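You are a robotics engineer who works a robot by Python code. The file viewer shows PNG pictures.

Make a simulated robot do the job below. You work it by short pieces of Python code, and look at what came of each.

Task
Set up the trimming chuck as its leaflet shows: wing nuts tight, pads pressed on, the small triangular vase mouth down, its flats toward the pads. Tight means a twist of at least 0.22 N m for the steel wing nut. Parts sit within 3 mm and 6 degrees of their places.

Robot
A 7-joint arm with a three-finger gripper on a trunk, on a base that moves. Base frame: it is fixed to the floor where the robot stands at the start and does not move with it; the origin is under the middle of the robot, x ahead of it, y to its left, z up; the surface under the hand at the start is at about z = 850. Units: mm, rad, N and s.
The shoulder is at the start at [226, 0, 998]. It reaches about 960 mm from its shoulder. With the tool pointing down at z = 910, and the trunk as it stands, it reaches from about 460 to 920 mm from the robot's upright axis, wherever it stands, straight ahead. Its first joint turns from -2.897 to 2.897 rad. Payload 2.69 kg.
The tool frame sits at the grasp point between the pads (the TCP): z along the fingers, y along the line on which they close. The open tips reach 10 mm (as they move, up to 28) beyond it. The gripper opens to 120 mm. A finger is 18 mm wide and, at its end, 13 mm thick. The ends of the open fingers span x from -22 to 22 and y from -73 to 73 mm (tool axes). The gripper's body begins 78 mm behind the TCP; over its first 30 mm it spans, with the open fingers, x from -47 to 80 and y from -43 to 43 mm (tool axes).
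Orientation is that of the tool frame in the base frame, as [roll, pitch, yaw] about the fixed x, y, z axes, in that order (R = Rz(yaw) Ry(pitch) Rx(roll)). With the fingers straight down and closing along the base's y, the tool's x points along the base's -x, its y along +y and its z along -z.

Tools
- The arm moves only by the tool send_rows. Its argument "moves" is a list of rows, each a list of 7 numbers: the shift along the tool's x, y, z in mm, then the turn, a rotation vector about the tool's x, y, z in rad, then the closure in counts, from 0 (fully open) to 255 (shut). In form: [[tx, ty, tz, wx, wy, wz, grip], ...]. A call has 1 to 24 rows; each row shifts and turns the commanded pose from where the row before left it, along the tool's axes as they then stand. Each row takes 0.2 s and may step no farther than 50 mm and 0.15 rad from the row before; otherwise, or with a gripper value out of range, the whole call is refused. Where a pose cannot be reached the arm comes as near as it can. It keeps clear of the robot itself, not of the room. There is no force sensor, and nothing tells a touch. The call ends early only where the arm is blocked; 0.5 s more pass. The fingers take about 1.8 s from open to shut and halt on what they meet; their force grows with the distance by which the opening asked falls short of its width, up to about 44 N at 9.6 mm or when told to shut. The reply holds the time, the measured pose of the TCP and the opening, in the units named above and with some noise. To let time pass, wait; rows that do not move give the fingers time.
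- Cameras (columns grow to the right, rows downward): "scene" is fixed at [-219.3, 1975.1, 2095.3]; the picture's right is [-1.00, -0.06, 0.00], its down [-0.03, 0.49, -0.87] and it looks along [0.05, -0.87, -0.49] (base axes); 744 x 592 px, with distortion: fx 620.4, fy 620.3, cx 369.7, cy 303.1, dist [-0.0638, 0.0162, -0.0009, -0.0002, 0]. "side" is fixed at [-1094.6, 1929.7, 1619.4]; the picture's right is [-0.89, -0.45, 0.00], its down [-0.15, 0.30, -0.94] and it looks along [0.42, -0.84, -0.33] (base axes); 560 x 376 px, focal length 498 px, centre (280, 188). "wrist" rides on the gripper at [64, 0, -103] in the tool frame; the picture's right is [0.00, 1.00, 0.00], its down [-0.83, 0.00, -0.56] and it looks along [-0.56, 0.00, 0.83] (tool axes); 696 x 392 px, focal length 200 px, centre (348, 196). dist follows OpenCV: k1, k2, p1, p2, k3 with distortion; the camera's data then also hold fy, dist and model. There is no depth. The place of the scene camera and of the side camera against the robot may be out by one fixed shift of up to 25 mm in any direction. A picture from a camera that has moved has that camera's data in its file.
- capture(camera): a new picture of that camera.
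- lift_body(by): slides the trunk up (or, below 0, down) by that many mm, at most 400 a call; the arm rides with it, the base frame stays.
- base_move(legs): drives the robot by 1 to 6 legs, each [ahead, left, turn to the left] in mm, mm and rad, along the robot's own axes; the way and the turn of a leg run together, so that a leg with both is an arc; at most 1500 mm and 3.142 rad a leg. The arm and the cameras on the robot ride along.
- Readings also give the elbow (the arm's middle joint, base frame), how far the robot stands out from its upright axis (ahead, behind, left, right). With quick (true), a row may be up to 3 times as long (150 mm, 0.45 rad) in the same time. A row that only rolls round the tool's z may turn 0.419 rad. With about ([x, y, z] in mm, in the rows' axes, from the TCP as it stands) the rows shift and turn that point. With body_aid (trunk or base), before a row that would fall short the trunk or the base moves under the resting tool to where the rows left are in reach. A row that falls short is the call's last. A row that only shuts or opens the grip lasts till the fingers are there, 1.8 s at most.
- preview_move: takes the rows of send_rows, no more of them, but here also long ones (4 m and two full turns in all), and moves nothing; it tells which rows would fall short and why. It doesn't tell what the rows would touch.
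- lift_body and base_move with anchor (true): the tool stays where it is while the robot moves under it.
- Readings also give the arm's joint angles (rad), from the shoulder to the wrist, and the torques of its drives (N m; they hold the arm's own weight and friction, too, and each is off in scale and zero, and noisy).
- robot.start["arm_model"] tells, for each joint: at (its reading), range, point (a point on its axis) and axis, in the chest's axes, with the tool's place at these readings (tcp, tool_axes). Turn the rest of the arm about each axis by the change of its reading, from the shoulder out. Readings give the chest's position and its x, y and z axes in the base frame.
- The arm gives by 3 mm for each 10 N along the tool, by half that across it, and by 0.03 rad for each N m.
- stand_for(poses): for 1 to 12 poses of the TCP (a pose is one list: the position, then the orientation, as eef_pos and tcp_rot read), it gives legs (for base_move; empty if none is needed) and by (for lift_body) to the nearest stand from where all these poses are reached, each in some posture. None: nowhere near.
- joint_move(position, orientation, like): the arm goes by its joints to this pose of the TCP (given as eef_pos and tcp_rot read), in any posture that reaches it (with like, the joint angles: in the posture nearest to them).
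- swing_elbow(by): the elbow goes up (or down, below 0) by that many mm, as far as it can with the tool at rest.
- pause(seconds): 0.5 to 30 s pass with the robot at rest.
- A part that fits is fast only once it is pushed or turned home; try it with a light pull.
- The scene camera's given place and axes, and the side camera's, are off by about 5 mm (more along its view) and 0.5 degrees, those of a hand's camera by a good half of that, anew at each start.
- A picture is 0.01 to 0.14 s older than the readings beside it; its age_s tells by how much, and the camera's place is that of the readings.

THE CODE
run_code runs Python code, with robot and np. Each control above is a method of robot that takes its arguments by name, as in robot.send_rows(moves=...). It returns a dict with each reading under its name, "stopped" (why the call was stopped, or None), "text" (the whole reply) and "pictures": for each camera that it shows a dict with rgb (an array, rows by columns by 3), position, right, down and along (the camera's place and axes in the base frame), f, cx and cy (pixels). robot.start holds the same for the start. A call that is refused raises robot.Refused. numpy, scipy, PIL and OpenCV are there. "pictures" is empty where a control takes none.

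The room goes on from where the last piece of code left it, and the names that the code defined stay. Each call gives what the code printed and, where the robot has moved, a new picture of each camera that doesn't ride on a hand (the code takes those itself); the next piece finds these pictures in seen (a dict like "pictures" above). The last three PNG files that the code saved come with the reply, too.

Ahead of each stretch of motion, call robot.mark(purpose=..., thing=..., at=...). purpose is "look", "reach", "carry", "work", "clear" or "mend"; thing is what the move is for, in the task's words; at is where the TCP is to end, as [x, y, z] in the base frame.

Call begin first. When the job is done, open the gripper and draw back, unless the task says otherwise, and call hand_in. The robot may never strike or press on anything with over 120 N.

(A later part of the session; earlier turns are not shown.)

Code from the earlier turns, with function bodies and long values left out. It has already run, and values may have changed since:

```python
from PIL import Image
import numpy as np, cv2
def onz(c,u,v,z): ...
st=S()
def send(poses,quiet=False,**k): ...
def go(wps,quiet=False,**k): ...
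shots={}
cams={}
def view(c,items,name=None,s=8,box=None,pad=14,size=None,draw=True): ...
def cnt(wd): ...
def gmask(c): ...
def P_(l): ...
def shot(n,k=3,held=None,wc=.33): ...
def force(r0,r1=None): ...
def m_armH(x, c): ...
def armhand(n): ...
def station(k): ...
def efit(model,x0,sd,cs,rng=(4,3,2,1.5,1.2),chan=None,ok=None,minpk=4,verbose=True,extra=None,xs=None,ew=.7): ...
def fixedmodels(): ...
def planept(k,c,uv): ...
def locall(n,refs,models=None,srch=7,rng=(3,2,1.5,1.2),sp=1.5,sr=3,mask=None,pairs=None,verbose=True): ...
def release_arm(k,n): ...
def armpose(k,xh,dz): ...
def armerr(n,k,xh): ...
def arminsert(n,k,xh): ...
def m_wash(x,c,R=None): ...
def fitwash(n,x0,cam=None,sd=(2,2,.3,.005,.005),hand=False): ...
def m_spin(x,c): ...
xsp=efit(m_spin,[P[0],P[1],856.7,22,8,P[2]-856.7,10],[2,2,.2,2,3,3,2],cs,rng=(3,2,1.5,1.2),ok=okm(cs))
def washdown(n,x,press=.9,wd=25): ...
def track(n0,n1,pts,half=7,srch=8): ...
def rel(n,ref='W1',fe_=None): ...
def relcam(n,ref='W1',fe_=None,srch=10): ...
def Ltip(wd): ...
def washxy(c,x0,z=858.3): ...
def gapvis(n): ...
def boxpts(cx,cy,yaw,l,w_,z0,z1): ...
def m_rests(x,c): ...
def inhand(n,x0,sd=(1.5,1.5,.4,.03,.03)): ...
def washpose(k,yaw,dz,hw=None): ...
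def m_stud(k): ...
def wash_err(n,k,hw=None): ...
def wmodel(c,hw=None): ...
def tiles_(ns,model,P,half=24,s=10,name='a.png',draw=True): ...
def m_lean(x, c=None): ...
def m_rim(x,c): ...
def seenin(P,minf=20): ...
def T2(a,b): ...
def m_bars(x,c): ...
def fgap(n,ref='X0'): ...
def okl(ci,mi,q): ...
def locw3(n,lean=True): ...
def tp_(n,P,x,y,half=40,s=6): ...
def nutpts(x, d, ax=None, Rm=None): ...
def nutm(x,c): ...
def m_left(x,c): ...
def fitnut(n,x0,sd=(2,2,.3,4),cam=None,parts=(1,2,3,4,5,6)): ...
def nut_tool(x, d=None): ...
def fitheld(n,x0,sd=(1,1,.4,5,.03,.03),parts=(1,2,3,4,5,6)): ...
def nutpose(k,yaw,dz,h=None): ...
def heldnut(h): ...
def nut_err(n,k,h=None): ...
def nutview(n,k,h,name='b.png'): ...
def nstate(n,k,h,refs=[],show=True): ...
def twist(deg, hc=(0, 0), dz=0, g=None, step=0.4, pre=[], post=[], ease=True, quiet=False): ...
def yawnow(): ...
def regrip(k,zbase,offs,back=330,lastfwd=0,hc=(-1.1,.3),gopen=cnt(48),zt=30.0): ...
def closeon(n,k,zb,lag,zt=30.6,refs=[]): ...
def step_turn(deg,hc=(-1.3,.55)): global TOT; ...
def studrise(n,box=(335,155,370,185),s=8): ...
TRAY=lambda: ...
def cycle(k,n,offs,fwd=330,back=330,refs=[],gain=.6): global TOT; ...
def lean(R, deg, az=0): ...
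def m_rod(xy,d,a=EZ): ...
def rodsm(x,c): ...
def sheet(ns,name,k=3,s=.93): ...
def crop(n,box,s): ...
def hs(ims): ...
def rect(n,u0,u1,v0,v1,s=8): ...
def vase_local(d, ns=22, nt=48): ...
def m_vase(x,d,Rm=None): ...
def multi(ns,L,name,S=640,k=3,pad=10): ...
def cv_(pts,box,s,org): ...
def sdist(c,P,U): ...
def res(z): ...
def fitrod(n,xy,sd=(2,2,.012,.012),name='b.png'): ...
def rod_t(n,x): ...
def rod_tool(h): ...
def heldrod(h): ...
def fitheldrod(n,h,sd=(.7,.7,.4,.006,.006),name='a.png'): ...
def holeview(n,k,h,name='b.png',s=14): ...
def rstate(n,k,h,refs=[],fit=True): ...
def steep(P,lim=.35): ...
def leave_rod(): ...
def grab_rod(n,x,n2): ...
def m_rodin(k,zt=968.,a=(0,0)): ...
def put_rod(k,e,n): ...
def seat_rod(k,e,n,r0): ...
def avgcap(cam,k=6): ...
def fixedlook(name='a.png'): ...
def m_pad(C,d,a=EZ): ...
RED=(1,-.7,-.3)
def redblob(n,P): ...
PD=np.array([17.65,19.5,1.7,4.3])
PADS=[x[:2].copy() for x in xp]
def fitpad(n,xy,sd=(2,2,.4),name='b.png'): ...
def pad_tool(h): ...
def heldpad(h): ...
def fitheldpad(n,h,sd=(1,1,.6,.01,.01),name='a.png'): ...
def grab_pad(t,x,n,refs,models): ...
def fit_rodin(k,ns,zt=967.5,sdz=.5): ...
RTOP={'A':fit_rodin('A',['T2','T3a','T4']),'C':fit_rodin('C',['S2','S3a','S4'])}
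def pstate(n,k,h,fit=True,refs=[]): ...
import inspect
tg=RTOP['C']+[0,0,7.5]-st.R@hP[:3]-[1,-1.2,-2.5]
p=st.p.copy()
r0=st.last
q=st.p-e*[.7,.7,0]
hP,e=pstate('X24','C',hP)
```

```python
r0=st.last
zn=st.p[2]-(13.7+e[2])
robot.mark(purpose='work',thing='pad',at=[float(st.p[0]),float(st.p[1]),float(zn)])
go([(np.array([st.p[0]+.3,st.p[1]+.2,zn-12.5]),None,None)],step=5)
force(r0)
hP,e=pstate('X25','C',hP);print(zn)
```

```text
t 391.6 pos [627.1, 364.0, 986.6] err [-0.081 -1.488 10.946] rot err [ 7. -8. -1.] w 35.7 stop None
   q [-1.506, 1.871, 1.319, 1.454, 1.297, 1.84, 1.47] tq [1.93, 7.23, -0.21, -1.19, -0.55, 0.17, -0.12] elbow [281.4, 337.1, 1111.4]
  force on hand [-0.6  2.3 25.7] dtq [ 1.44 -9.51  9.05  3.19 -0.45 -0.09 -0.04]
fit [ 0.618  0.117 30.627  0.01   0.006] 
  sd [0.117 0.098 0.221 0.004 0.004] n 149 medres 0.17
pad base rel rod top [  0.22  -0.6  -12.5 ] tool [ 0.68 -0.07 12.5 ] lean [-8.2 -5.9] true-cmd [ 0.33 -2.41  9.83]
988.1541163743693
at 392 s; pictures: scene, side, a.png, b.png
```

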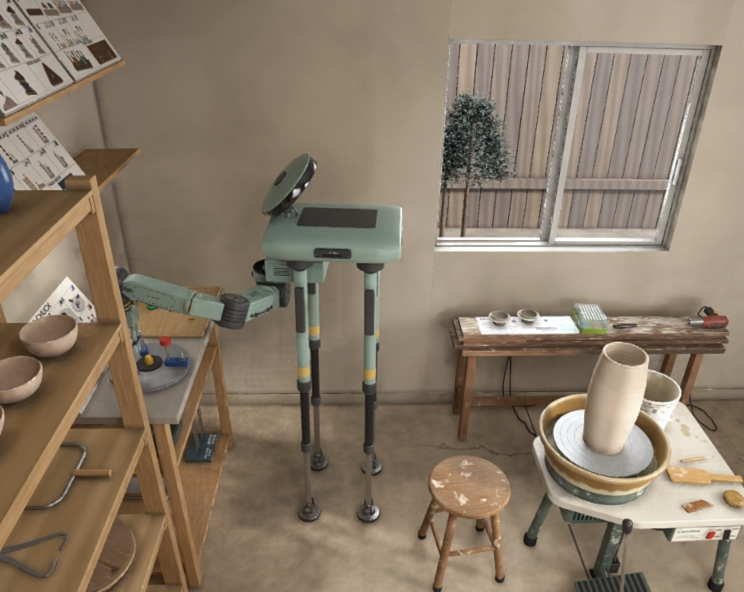

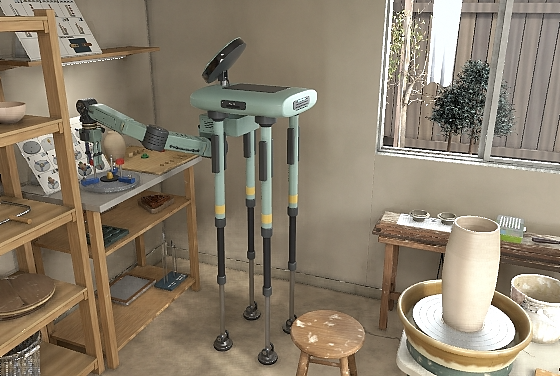

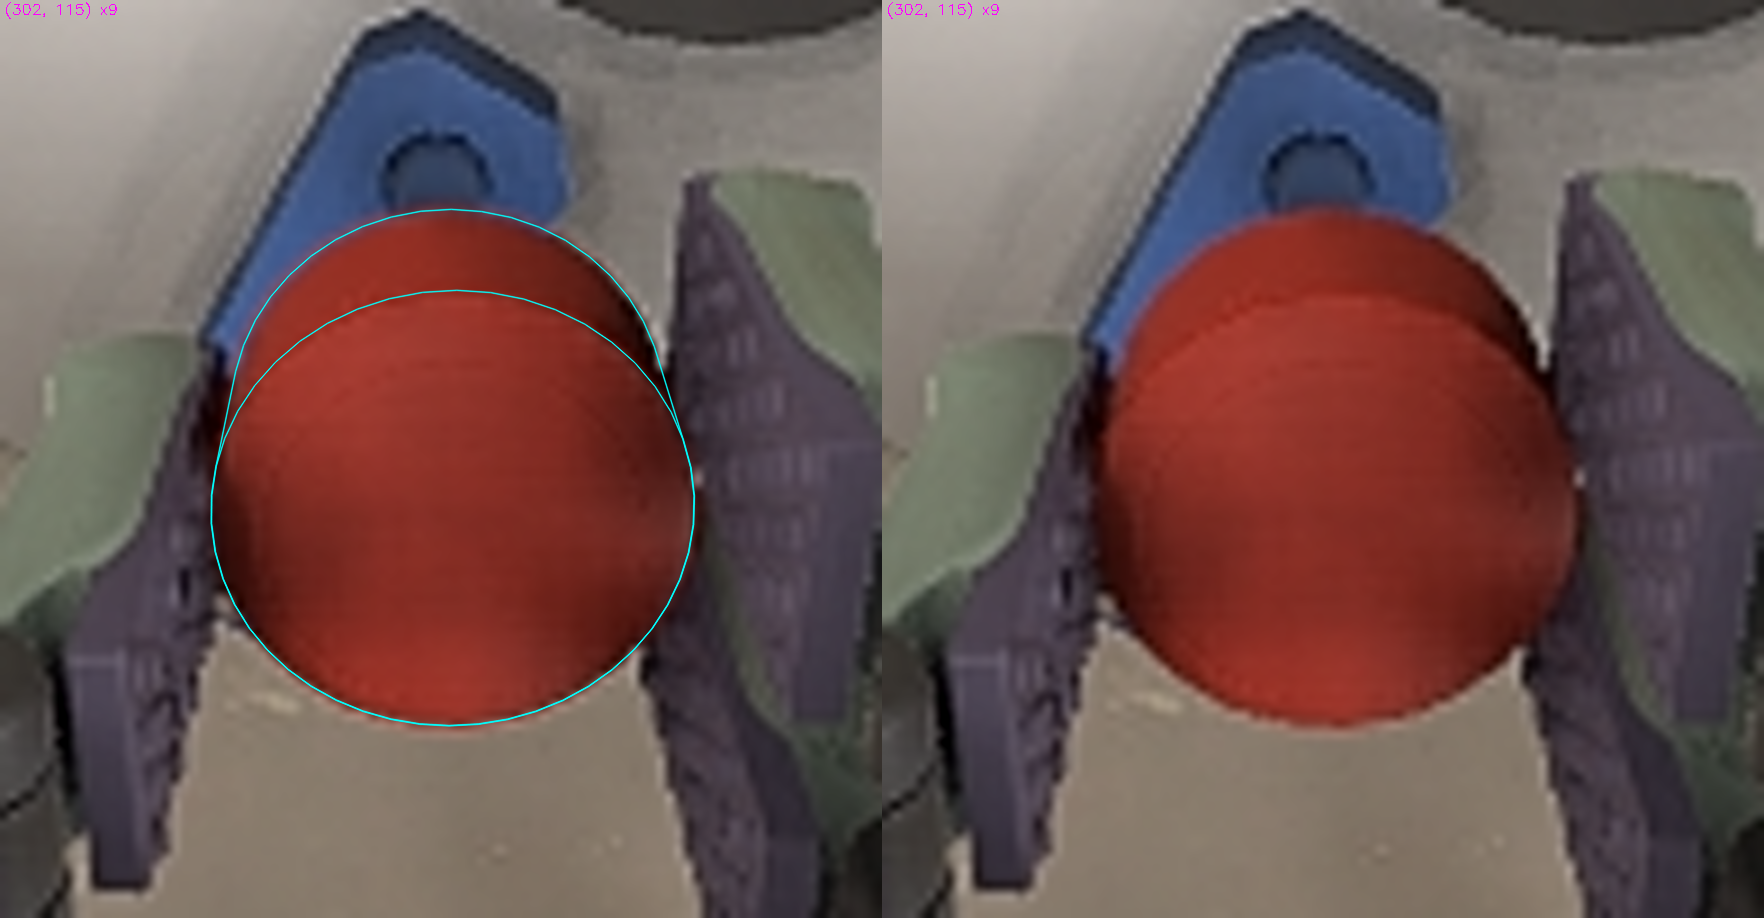

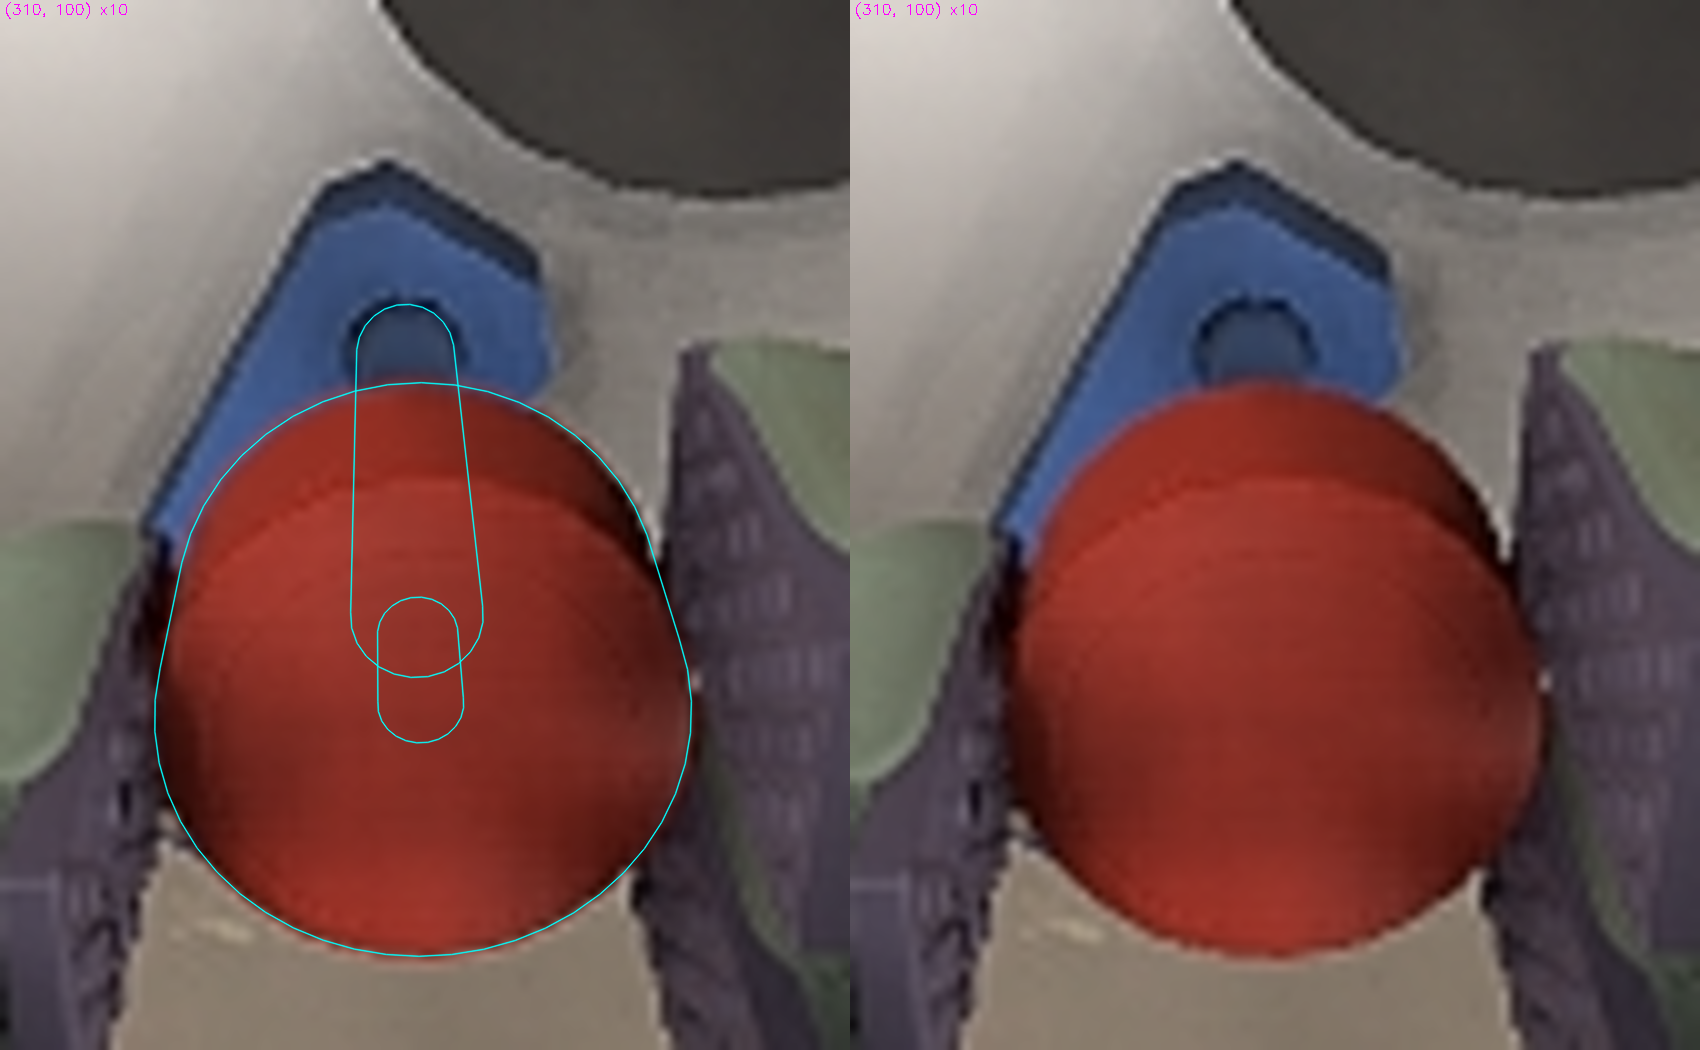

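```python
go([(st.p-[0,0,8],None,None)],step=5)
force(r0)
hP2,e=pstate('X26','C',hP,refs=['X25'])
for n in ['U3','U4','U5','U6','U7','W20','X24','X25','X26']:
    c=cams[n];s=shots[n];print(n,c['tp'].round(2),s['tcp'].round(1),s['cp'].round(1))
```

```text
t 392.5 pos [626.3, 363.6, 983.1] err [-0.881 -1.888 15.446] rot err [ 5. -9. -4.] w 35.2 stop None
   q [-1.51, 1.864, 1.321, 1.463, 1.299, 1.833, 1.468] tq [0.5, 4.41, 3.23, -1.0, -0.14, 0.34, -0.13] elbow [281.1, 339.2, 1110.8]
  force on hand [ 0.2  0.3 33.9] dtq [  0.01 -12.33  12.49   3.38  -0.04   0.08  -0.05]
fit [-0.847  0.023 30.28   0.012  0.007] 
  sd [0.123 0.115 0.284 0.004 0.004] n 106 medres 0.23
pad base rel rod top [  0.25  -0.13 -16.06] tool [ 0.19 -0.08 16.06] lean [-9.9 -3.7] true-cmd [ 0.33 -3.34 13.91]
U3 [534.91 300.76 994.98] [534.5 301.4 994.4] [533.3 300.7 998.5]
U4 [534.36 299.29 986.44] [533.4 301.3 988.3] [532.5 299.8 989.5]
U5 [533.23 299.08 985.03] [532.1 299.6 987. ] [532.5 299.8 980.5]
U6 [533.   299.37 984.9 ] [531.8 299.9 986.8] [532.5 299.8 975. ]
U7 [533.37 299.56 986.62] [532.8 300.9 989.3] [532.5 299.8 991. ]
W20 [533.17 299.72 985.04] [532.5 301.8 985.8] [532.5 299.8 980.5]
X24 [627.11 363.13 991.91] [625.9 365.1 991.5] [626.9 365.3 995.7]
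X25 [627.51 363.08 985.48] [627.1 364.  986.6] [627.2 365.5 975.7]
X26 [627.51 362.15 981.57] [626.3 363.6 983.1] [627.2 365.5 967.7]
at 392 s; pictures: scene, side, a.png, b.png
```

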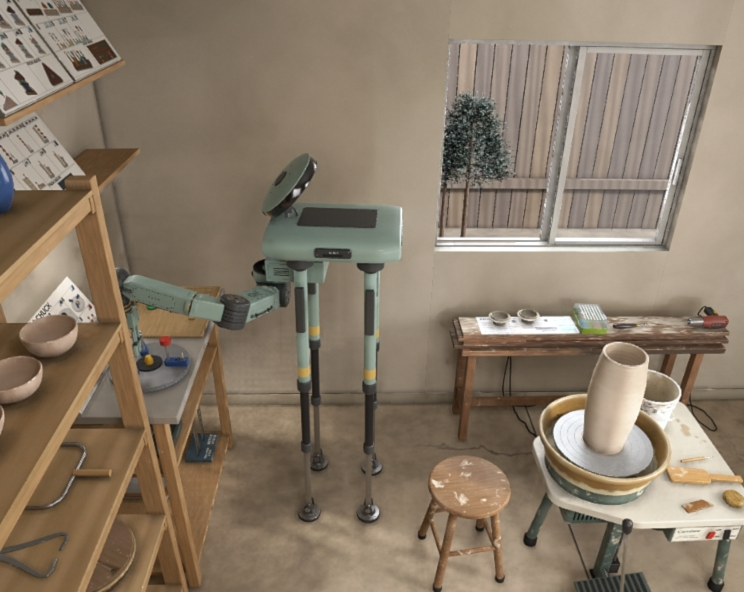

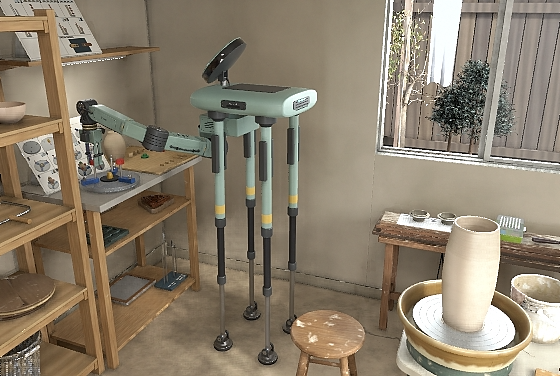

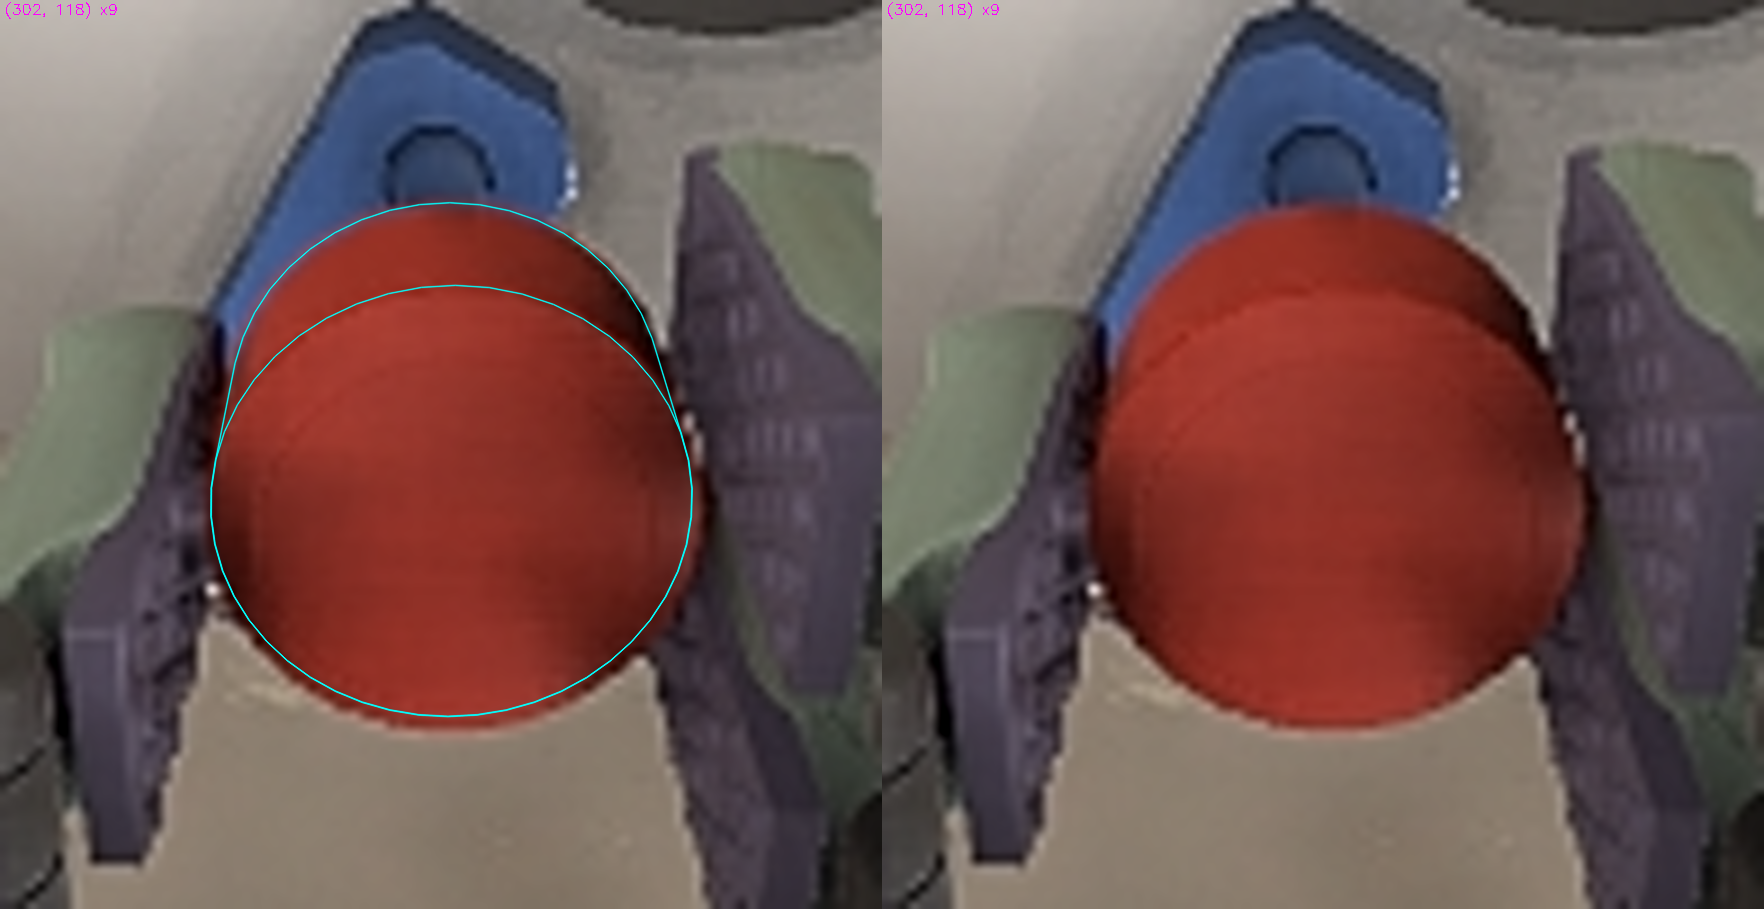

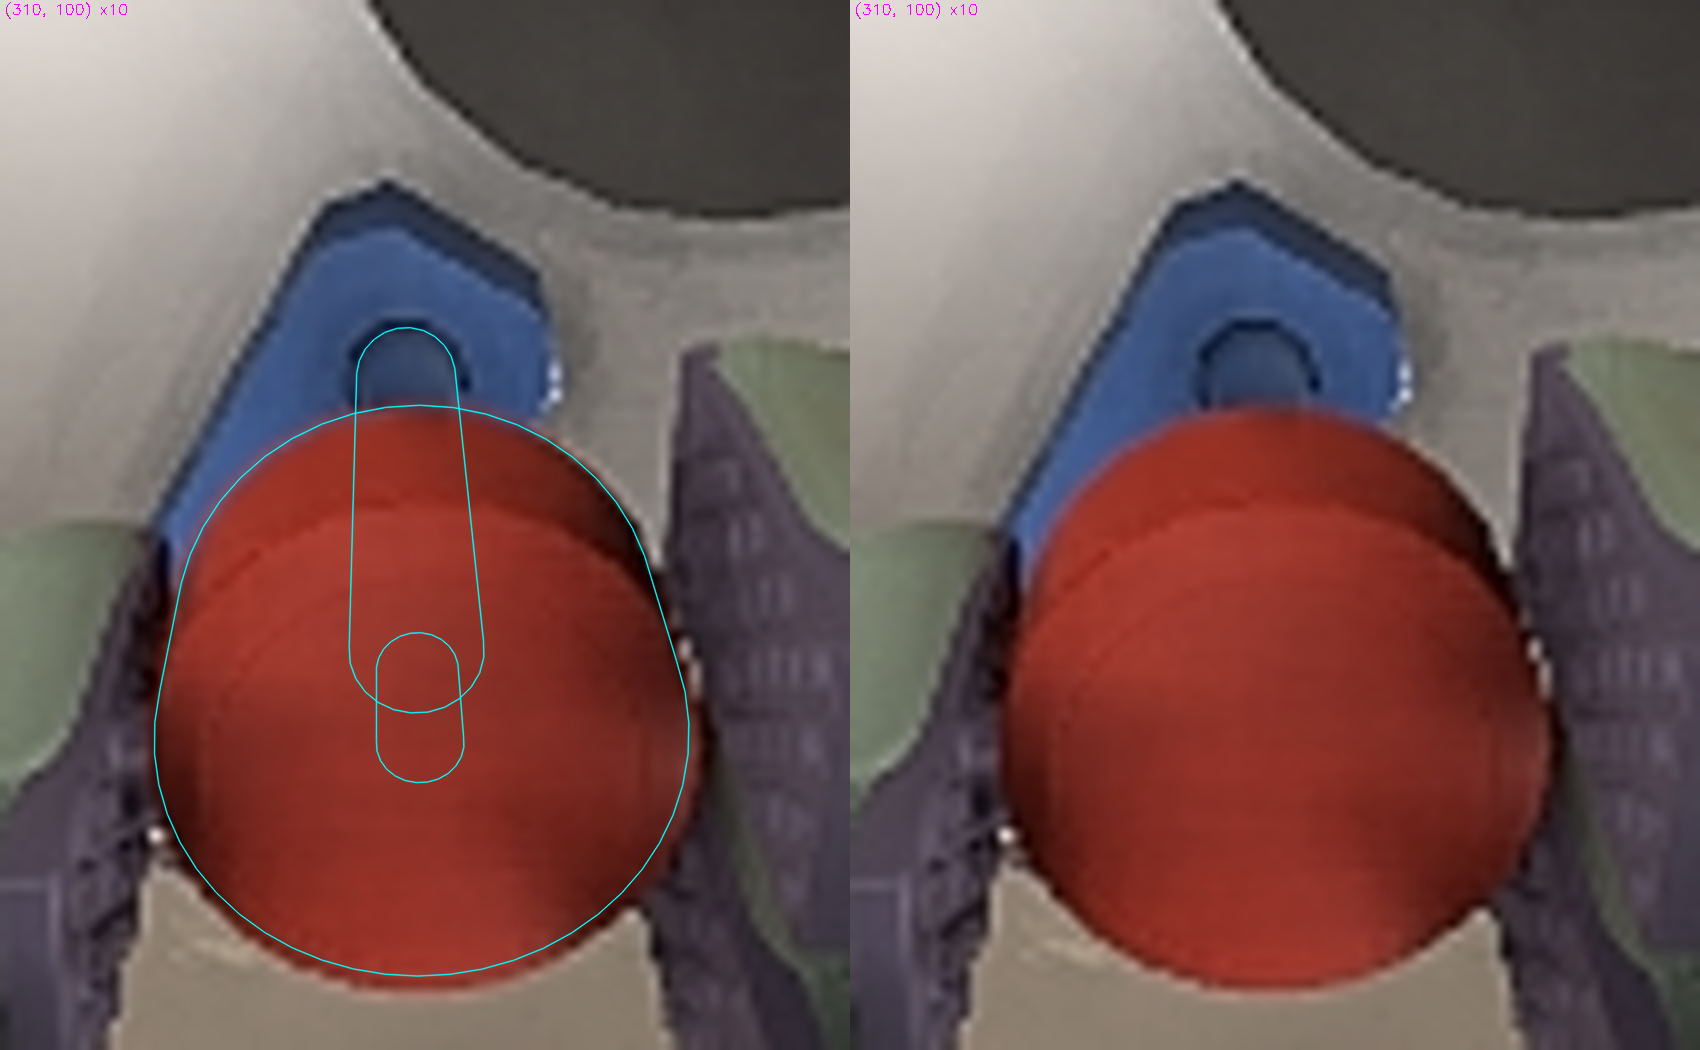

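```python
for n,h in [('U4',[.75,.15,31.4,0,0]),('U5',[.75,.15,31.4,0,0]),('U6',[.75,.15,31.4,0,0]),('W20',[.75,.15,31.4,0,0]),('X23',[.6,.15,30.8,0,0]),('X24',[.6,.15,30.8,0,0]),('X25',[.6,.15,30.8,0,0]),('X26',[.4,.15,27.4,0,0])]:
    h2=fitheldpad(n,h,sd=(1,1,3,.003,.003));c=cams[n];print(n,(c['tp']+c['tR']@h2[:3]).round(2))
```

```text
fit [ 1.206  0.118 30.712  0.002  0.001] 
  sd [0.155 0.094 0.326 0.003 0.003] n 148 medres 0.16
U4 [534.33 297.97 955.73]
fit [ 1.245  0.128 30.656  0.002  0.001] 
  sd [0.153 0.092 0.321 0.003 0.003] n 150 medres 0.14
U5 [533.31 297.77 954.38]
fit [ 1.271  0.131 30.556  0.002  0.001] 
  sd [0.155 0.096 0.326 0.003 0.003] n 150 medres 0.15
U6 [533.2  298.01 954.35]
fit [ 1.216  0.117 30.612  0.002  0.001] 
  sd [0.155 0.092 0.325 0.003 0.003] n 151 medres 0.15
W20 [533.2  298.35 954.43]
fit [ 0.755  0.187 30.473  0.001  0.001] 
  sd [0.166 0.1   0.337 0.003 0.003] n 138 medres 0.17
X23 [629.23 362.28 968.93]
fit [ 0.765  0.191 30.52   0.002  0.001] 
  sd [0.164 0.099 0.336 0.003 0.003] n 144 medres 0.18
X24 [626.99 362.4  961.39]
fit [ 0.75   0.201 30.519  0.002  0.001] 
  sd [0.166 0.1   0.341 0.003 0.003] n 148 medres 0.19
X25 [627.61 362.5  954.96]
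fit [ 0.192  0.177 27.152  0.001  0.001] 
  sd [0.174 0.109 0.34  0.003 0.003] n 133 medres 0.18
X26 [627.62 362.05 954.42]
at 392 s; pictures: a.png
```

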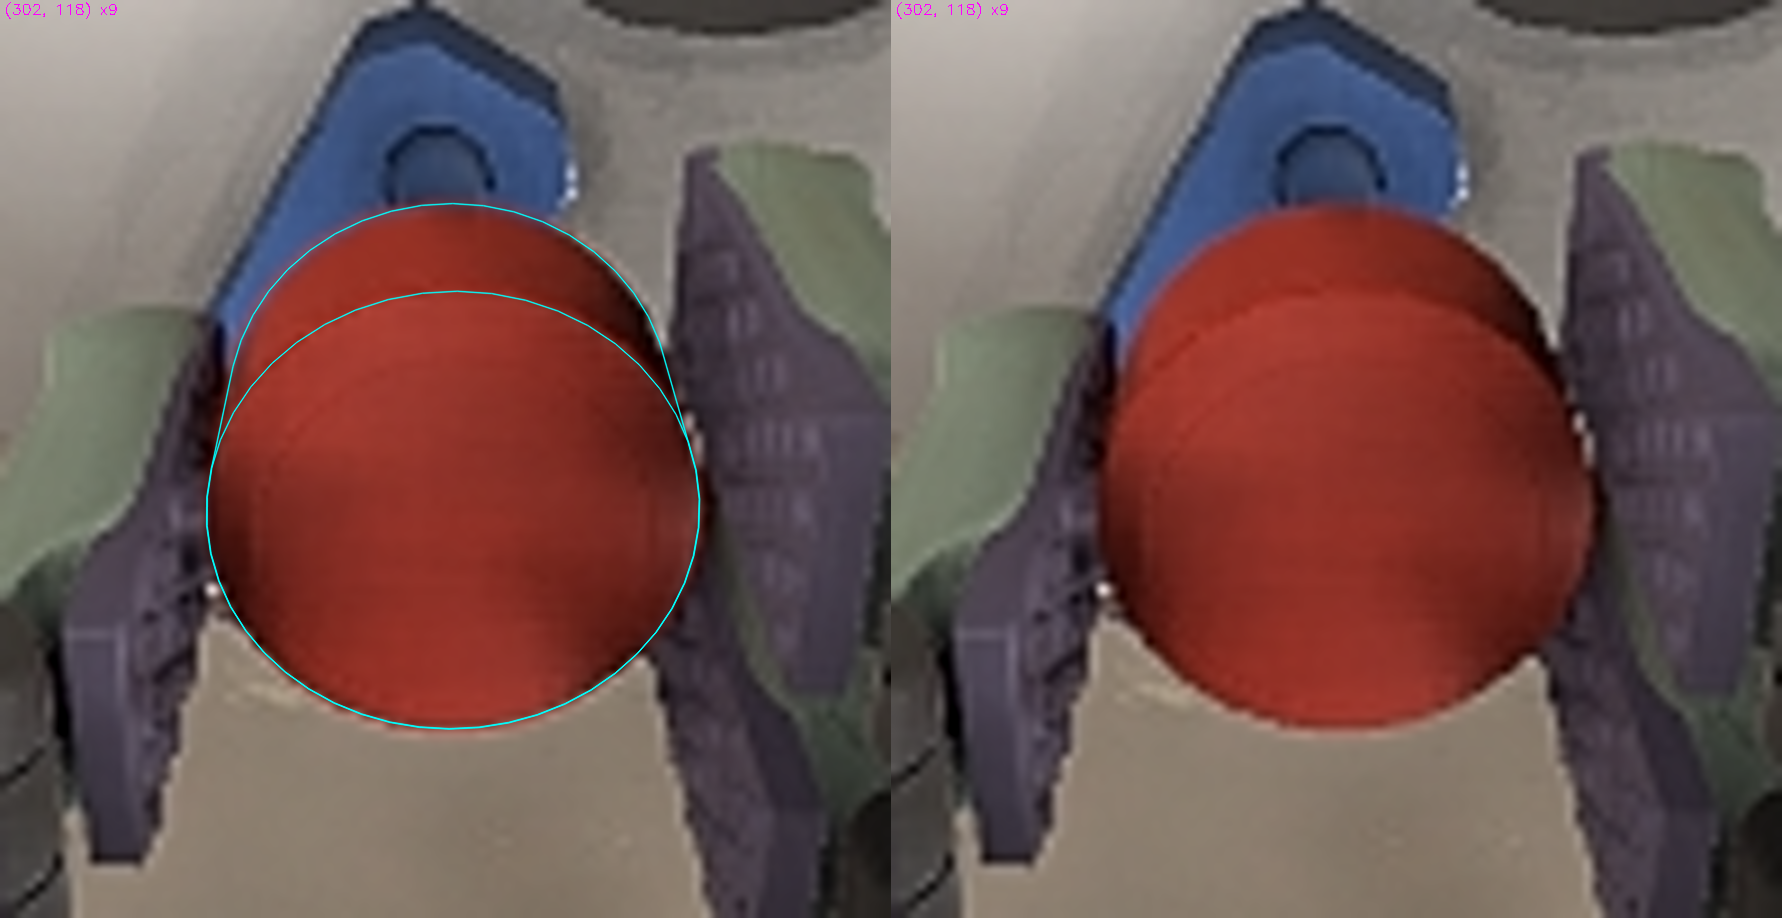

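```python
robot.mark(purpose='clear',thing='pad',at=[627,365,1024])
q=np.array([st.p[0],st.p[1]-.5,983.5])
send([(st.p*.5+q*.5,st.R,st.g),(q,st.R,st.g),(q,st.R,cnt(46))])
c=shot('X27');locall('X27',[])
m=gmask({**c,'held':None,'w':c['w']+1.5})
x=efit(lambda x,c:m_pad(x,PD),[*RTOP['C'][:2],953.8],(1,1,1),[c],rng=(3,2,1.5,1.2),chan=RED,minpk=6,ok=lambda ci,mi,q:m[int(q[1]),int(q[0])]>0)
PADC=x.copy();print(x)
if abs(x[2]-954.2)<1 and np.abs((c['tR'].T@(x-c['tp']))[1])<3:
    p=st.p.copy();P2=PADS[1]+[0,-1.5]
    robot.mark(purpose='reach',thing='pad',at=[P2[0],P2[1],892])
    go([([p[0],p[1],1026],None,None),([680,130,1022],None,None),([P2[0]+1,P2[1]+3,955],None,None),([P2[0]+1,P2[1]+3,916],None,None)],step=45,blend=16)
    c=shot('Y20');locall('Y20',['X20'],models=m_spin(xsp,None))
    x,t=fitpad('Y20',P2,sd=(3,3,2))
    Image.fromarray(shots['Y20']['rgb']).resize((1392,784),Image.BICUBIC).save('a.png')
```

```text
t 393.3 pos [627.4, 366.0, 982.4] err [ 0.219  1.012 -1.1  ] rot err [-3. -3. -3.] w 45.7 stop None
   q [-1.508, 1.866, 1.323, 1.454, 1.293, 1.838, 1.471] tq [1.17, 16.35, -8.42, -3.57, -0.01, 0.1, -0.2] elbow [282.3, 340.8, 1109.8]
matches 0 pts-only d [0. 0. 0. 0. 0. 0.] joint d [ 0.57 -1.51 -1.24  0.41 -2.19  0.16] med None
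X27 tp [628.03 364.16 980.55] vs cmd [ 0.85 -0.83 -2.95] [-2.2 -5.1 -0.3] vs tcp [ 0.6 -1.8 -1.8] vs cam [ 0.2 -1.9  1. ]
fit [628.565 363.716 955.029] 
  sd [0.058 0.136 0.249] n 181 medres 0.13
[628.565 363.716 955.029]
t 397.1 pos [733.2, -228.9, 912.6] err [-3.358 -1.241 -3.4  ] rot err [-1. -4.  0.] w 45.7 stop None
   q [-0.36, 1.895, 1.527, 1.497, 1.251, 1.634, 0.339] tq [0.25, 16.05, -8.91, -4.37, -0.05, 0.15, -0.17] elbow [554.7, 90.1, 1111.8]
matches 5 pts-only d [0. 0. 0. 0. 0. 0.] joint d [-0.18 -1.17 -0.56 -0.94 -0.67 -1.32] med 0.79
Y20 tp [ 733.92 -229.22  912.93] vs cmd [-2.64 -1.56 -3.07] [-1.9 -3.3 -1.1] vs tcp [ 0.7 -0.3  0.3] vs cam [ 1.3 -1.7  1. ]
fit [ 734.921 -229.911  857.402] 
  sd [0.077 0.187 0.414] n 146 medres 0.13
pad in tool [ 0.65 -0.77 55.53]
at 397 s; pictures: scene, side, b.png, a.png
```

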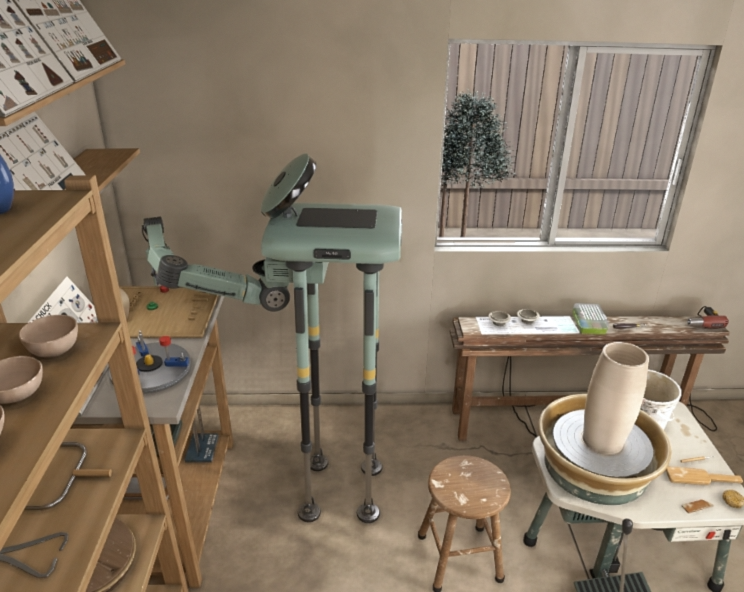

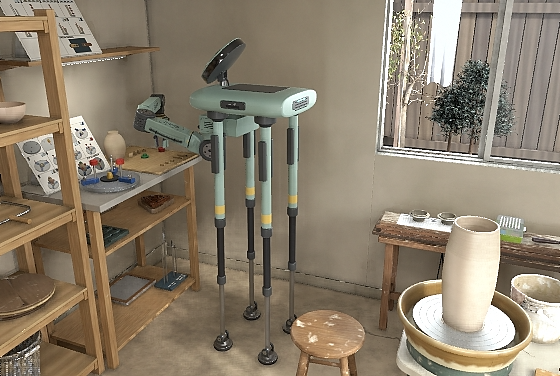

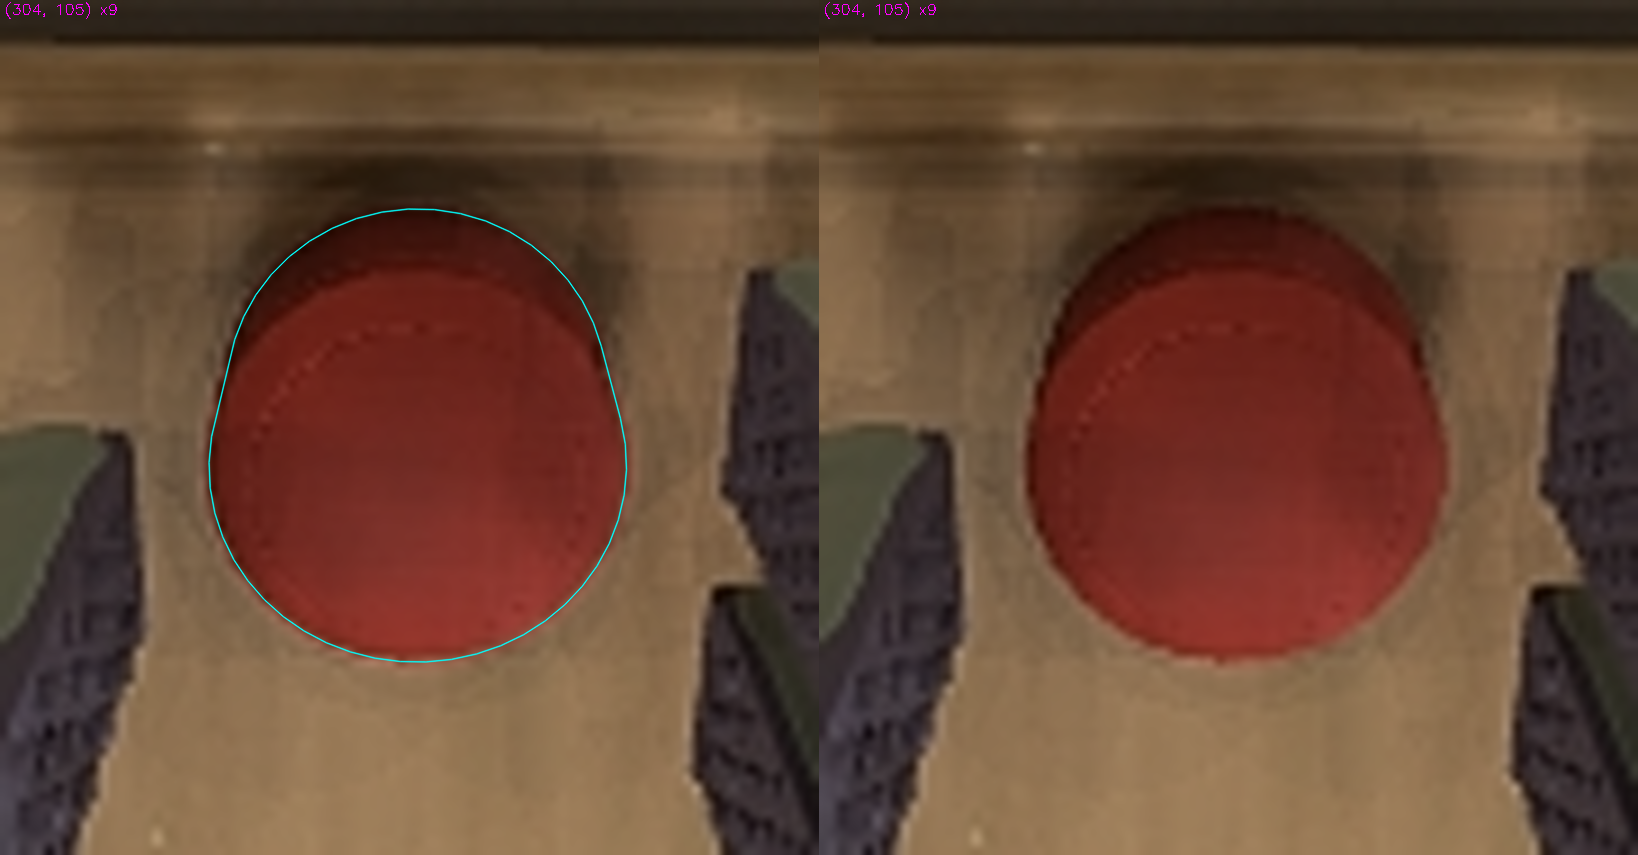

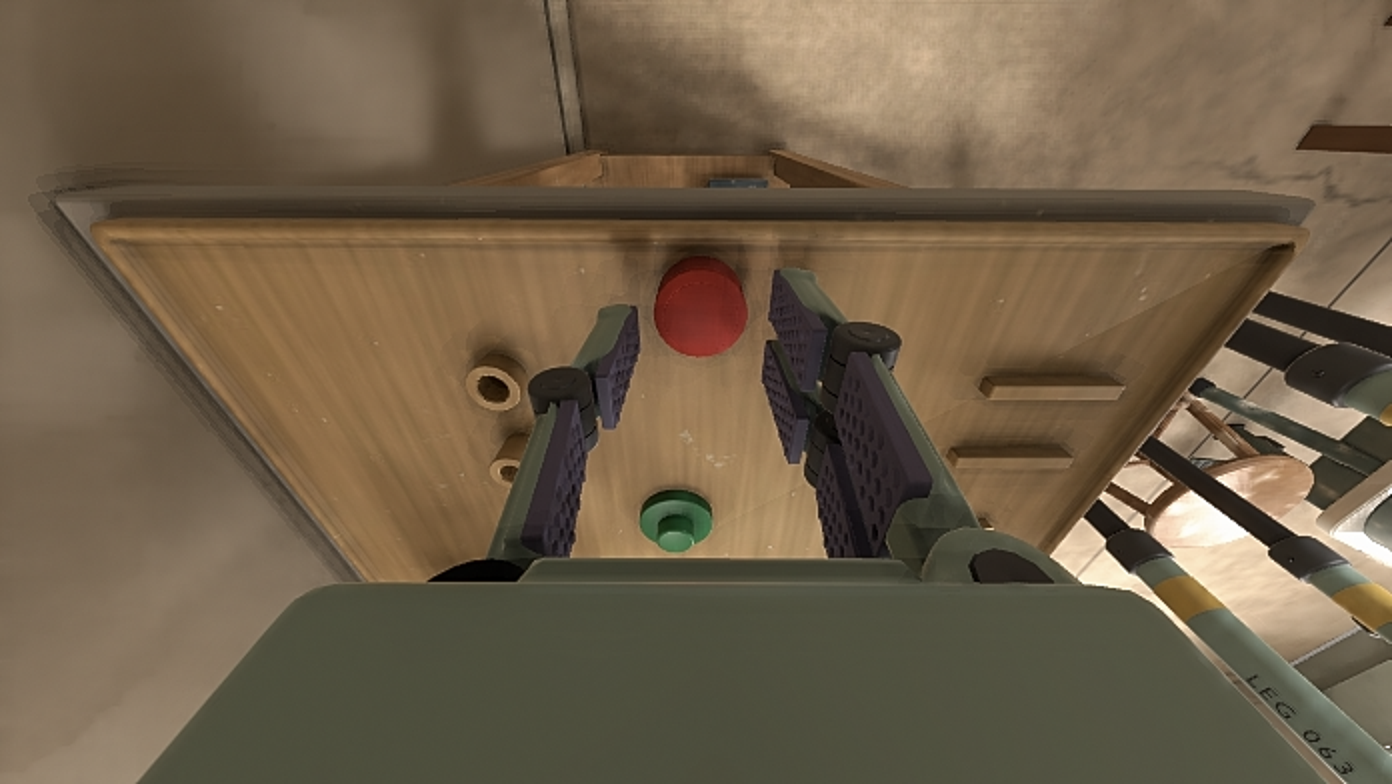

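```python
c=cams['Y20']
for v in [105+48/9,105+130/9,105+152/9,105+185/9]:
    for z in (857.4,861.7):
        P=onz(c,[380,v],z);print(round(v,1),z,P.round(1),(c['tR'].T@(P-x)).round(1))
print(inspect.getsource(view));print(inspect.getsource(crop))
Image.fromarray(view(c,[],s=10,box=(290,100,450,160),draw=False)).save('a.png')
```

```text
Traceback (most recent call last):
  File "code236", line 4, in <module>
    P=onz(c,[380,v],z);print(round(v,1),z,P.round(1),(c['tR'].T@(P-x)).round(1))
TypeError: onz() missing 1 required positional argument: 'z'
at 397 s; pictures: none, as the robot has not moved
```

```python
c=cams['Y20']
for v in [105+48/9,105+130/9,105+152/9,105+185/9]:
    for z in (857.4,861.7):
        P=onz(c,380,v,z);print(round(v,1),z,P.round(1),(c['tR'].T@(P-x)).round(1))
Image.fromarray(view(c,[],s=10,box=(290,100,450,160),draw=False)).save('a.png')
```

```text
110.3 857.4 [ 715.  -262.1  857.4] [30.6 22.4 -0. ]
110.3 861.7 [ 715.7 -262.9  861.7] [31.4 21.7 -4.3]
119.4 857.4 [ 713.9 -255.6  857.4] [24. 23. -0.]
119.4 861.7 [ 714.6 -256.6  861.7] [25.  22.3 -4.3]
121.9 857.4 [ 713.5 -253.8  857.4] [22.2 23.2 -0. ]
121.9 861.7 [ 714.3 -254.8  861.7] [23.3 22.5 -4.3]
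125.6 857.4 [ 713.1 -251.1  857.4] [19.4 23.4 -0. ]
125.6 861.7 [ 713.8 -252.2  861.7] [20.6 22.7 -4.3]
at 397 s; pictures: a.png
```

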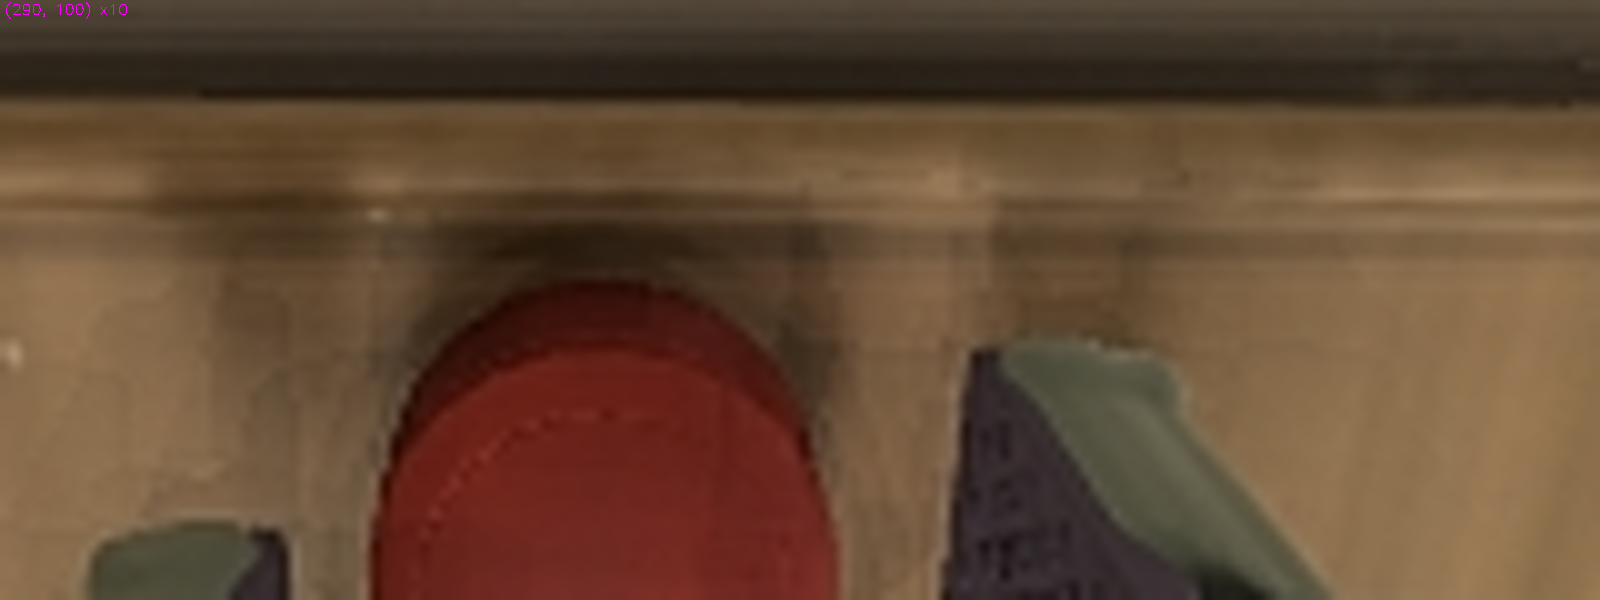

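```python
src=inspect.getsource(grab_pad).replace('def grab_pad(t,x,n,refs,models):','def grab_pad2(t,x,n,refs,models,zz=35.):').replace('31.0','zz')
exec(src)
hP=grab_pad2(t,x,'Y21',['Y20'],m_spin(xsp,None),zz=35.3)
print(hP)
```

```text
t 398.3 pos [734.4, -228.5, 892.9] err [-3.054 -0.389 -2.87 ] rot err [-3. -4.  2.] w 44.1 stop None
   q [-0.363, 1.871, 1.548, 1.515, 1.274, 1.606, 0.332] tq [0.24, 17.13, -9.41, -4.04, -0.1, 0.28, -0.06] elbow [558.4, 90.0, 1104.5]
matches 15 pts-only d [-0.23 -1.93 -0.65 -0.11 -3.43 -1.63] joint d [-0.17 -1.92 -0.66 -0.13 -3.28 -1.56] med 0.17
Y21o tp [ 735.19 -229.52  893.13] vs cmd [-2.26 -1.41 -2.64] [-2.2 -6.5 -0.8] vs tcp [ 0.8 -1.   0.2] vs cam [ 0.9 -3.3  0.4]
fit [ 735.02  -229.636  856.647] 
  sd [0.071 0.205 0.348] n 140 medres 0.14
pad in tool [ 0.    0.41 36.48]
t 399.5 pos [734.4, -228.5, 893.0] err [-2.964 -0.378 -2.77 ] rot err [-3. -4.  2.] w 35.5 stop None
   q [-0.363, 1.871, 1.548, 1.515, 1.274, 1.606, 0.332] tq [0.42, 16.53, -9.04, -4.47, -0.04, 0.29, -0.14] elbow [558.4, 90.0, 1104.5]
matches 29 pts-only d [-0.08 -1.82 -0.63 -0.58 -2.99 -1.37] joint d [-0.08 -1.82 -0.63 -0.58 -2.99 -1.37] med 0.07
Y21 tp [ 735.24 -229.43  893.19] vs cmd [-2.12 -1.3  -2.58] [-2.6 -6.2 -0.6] vs tcp [ 0.8 -0.9  0.2] vs cam [ 1.  -3.2  0.5]
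z in tool 36.54
fit [ 0.449  0.26  35.823  0.017  0.   ] 
  sd [0.234 0.147 0.353 0.007 0.008] n 137 medres 0.19
[ 0.449  0.26  35.823  0.017  0.   ]
at 400 s; pictures: scene, side, b.png, a.png
```

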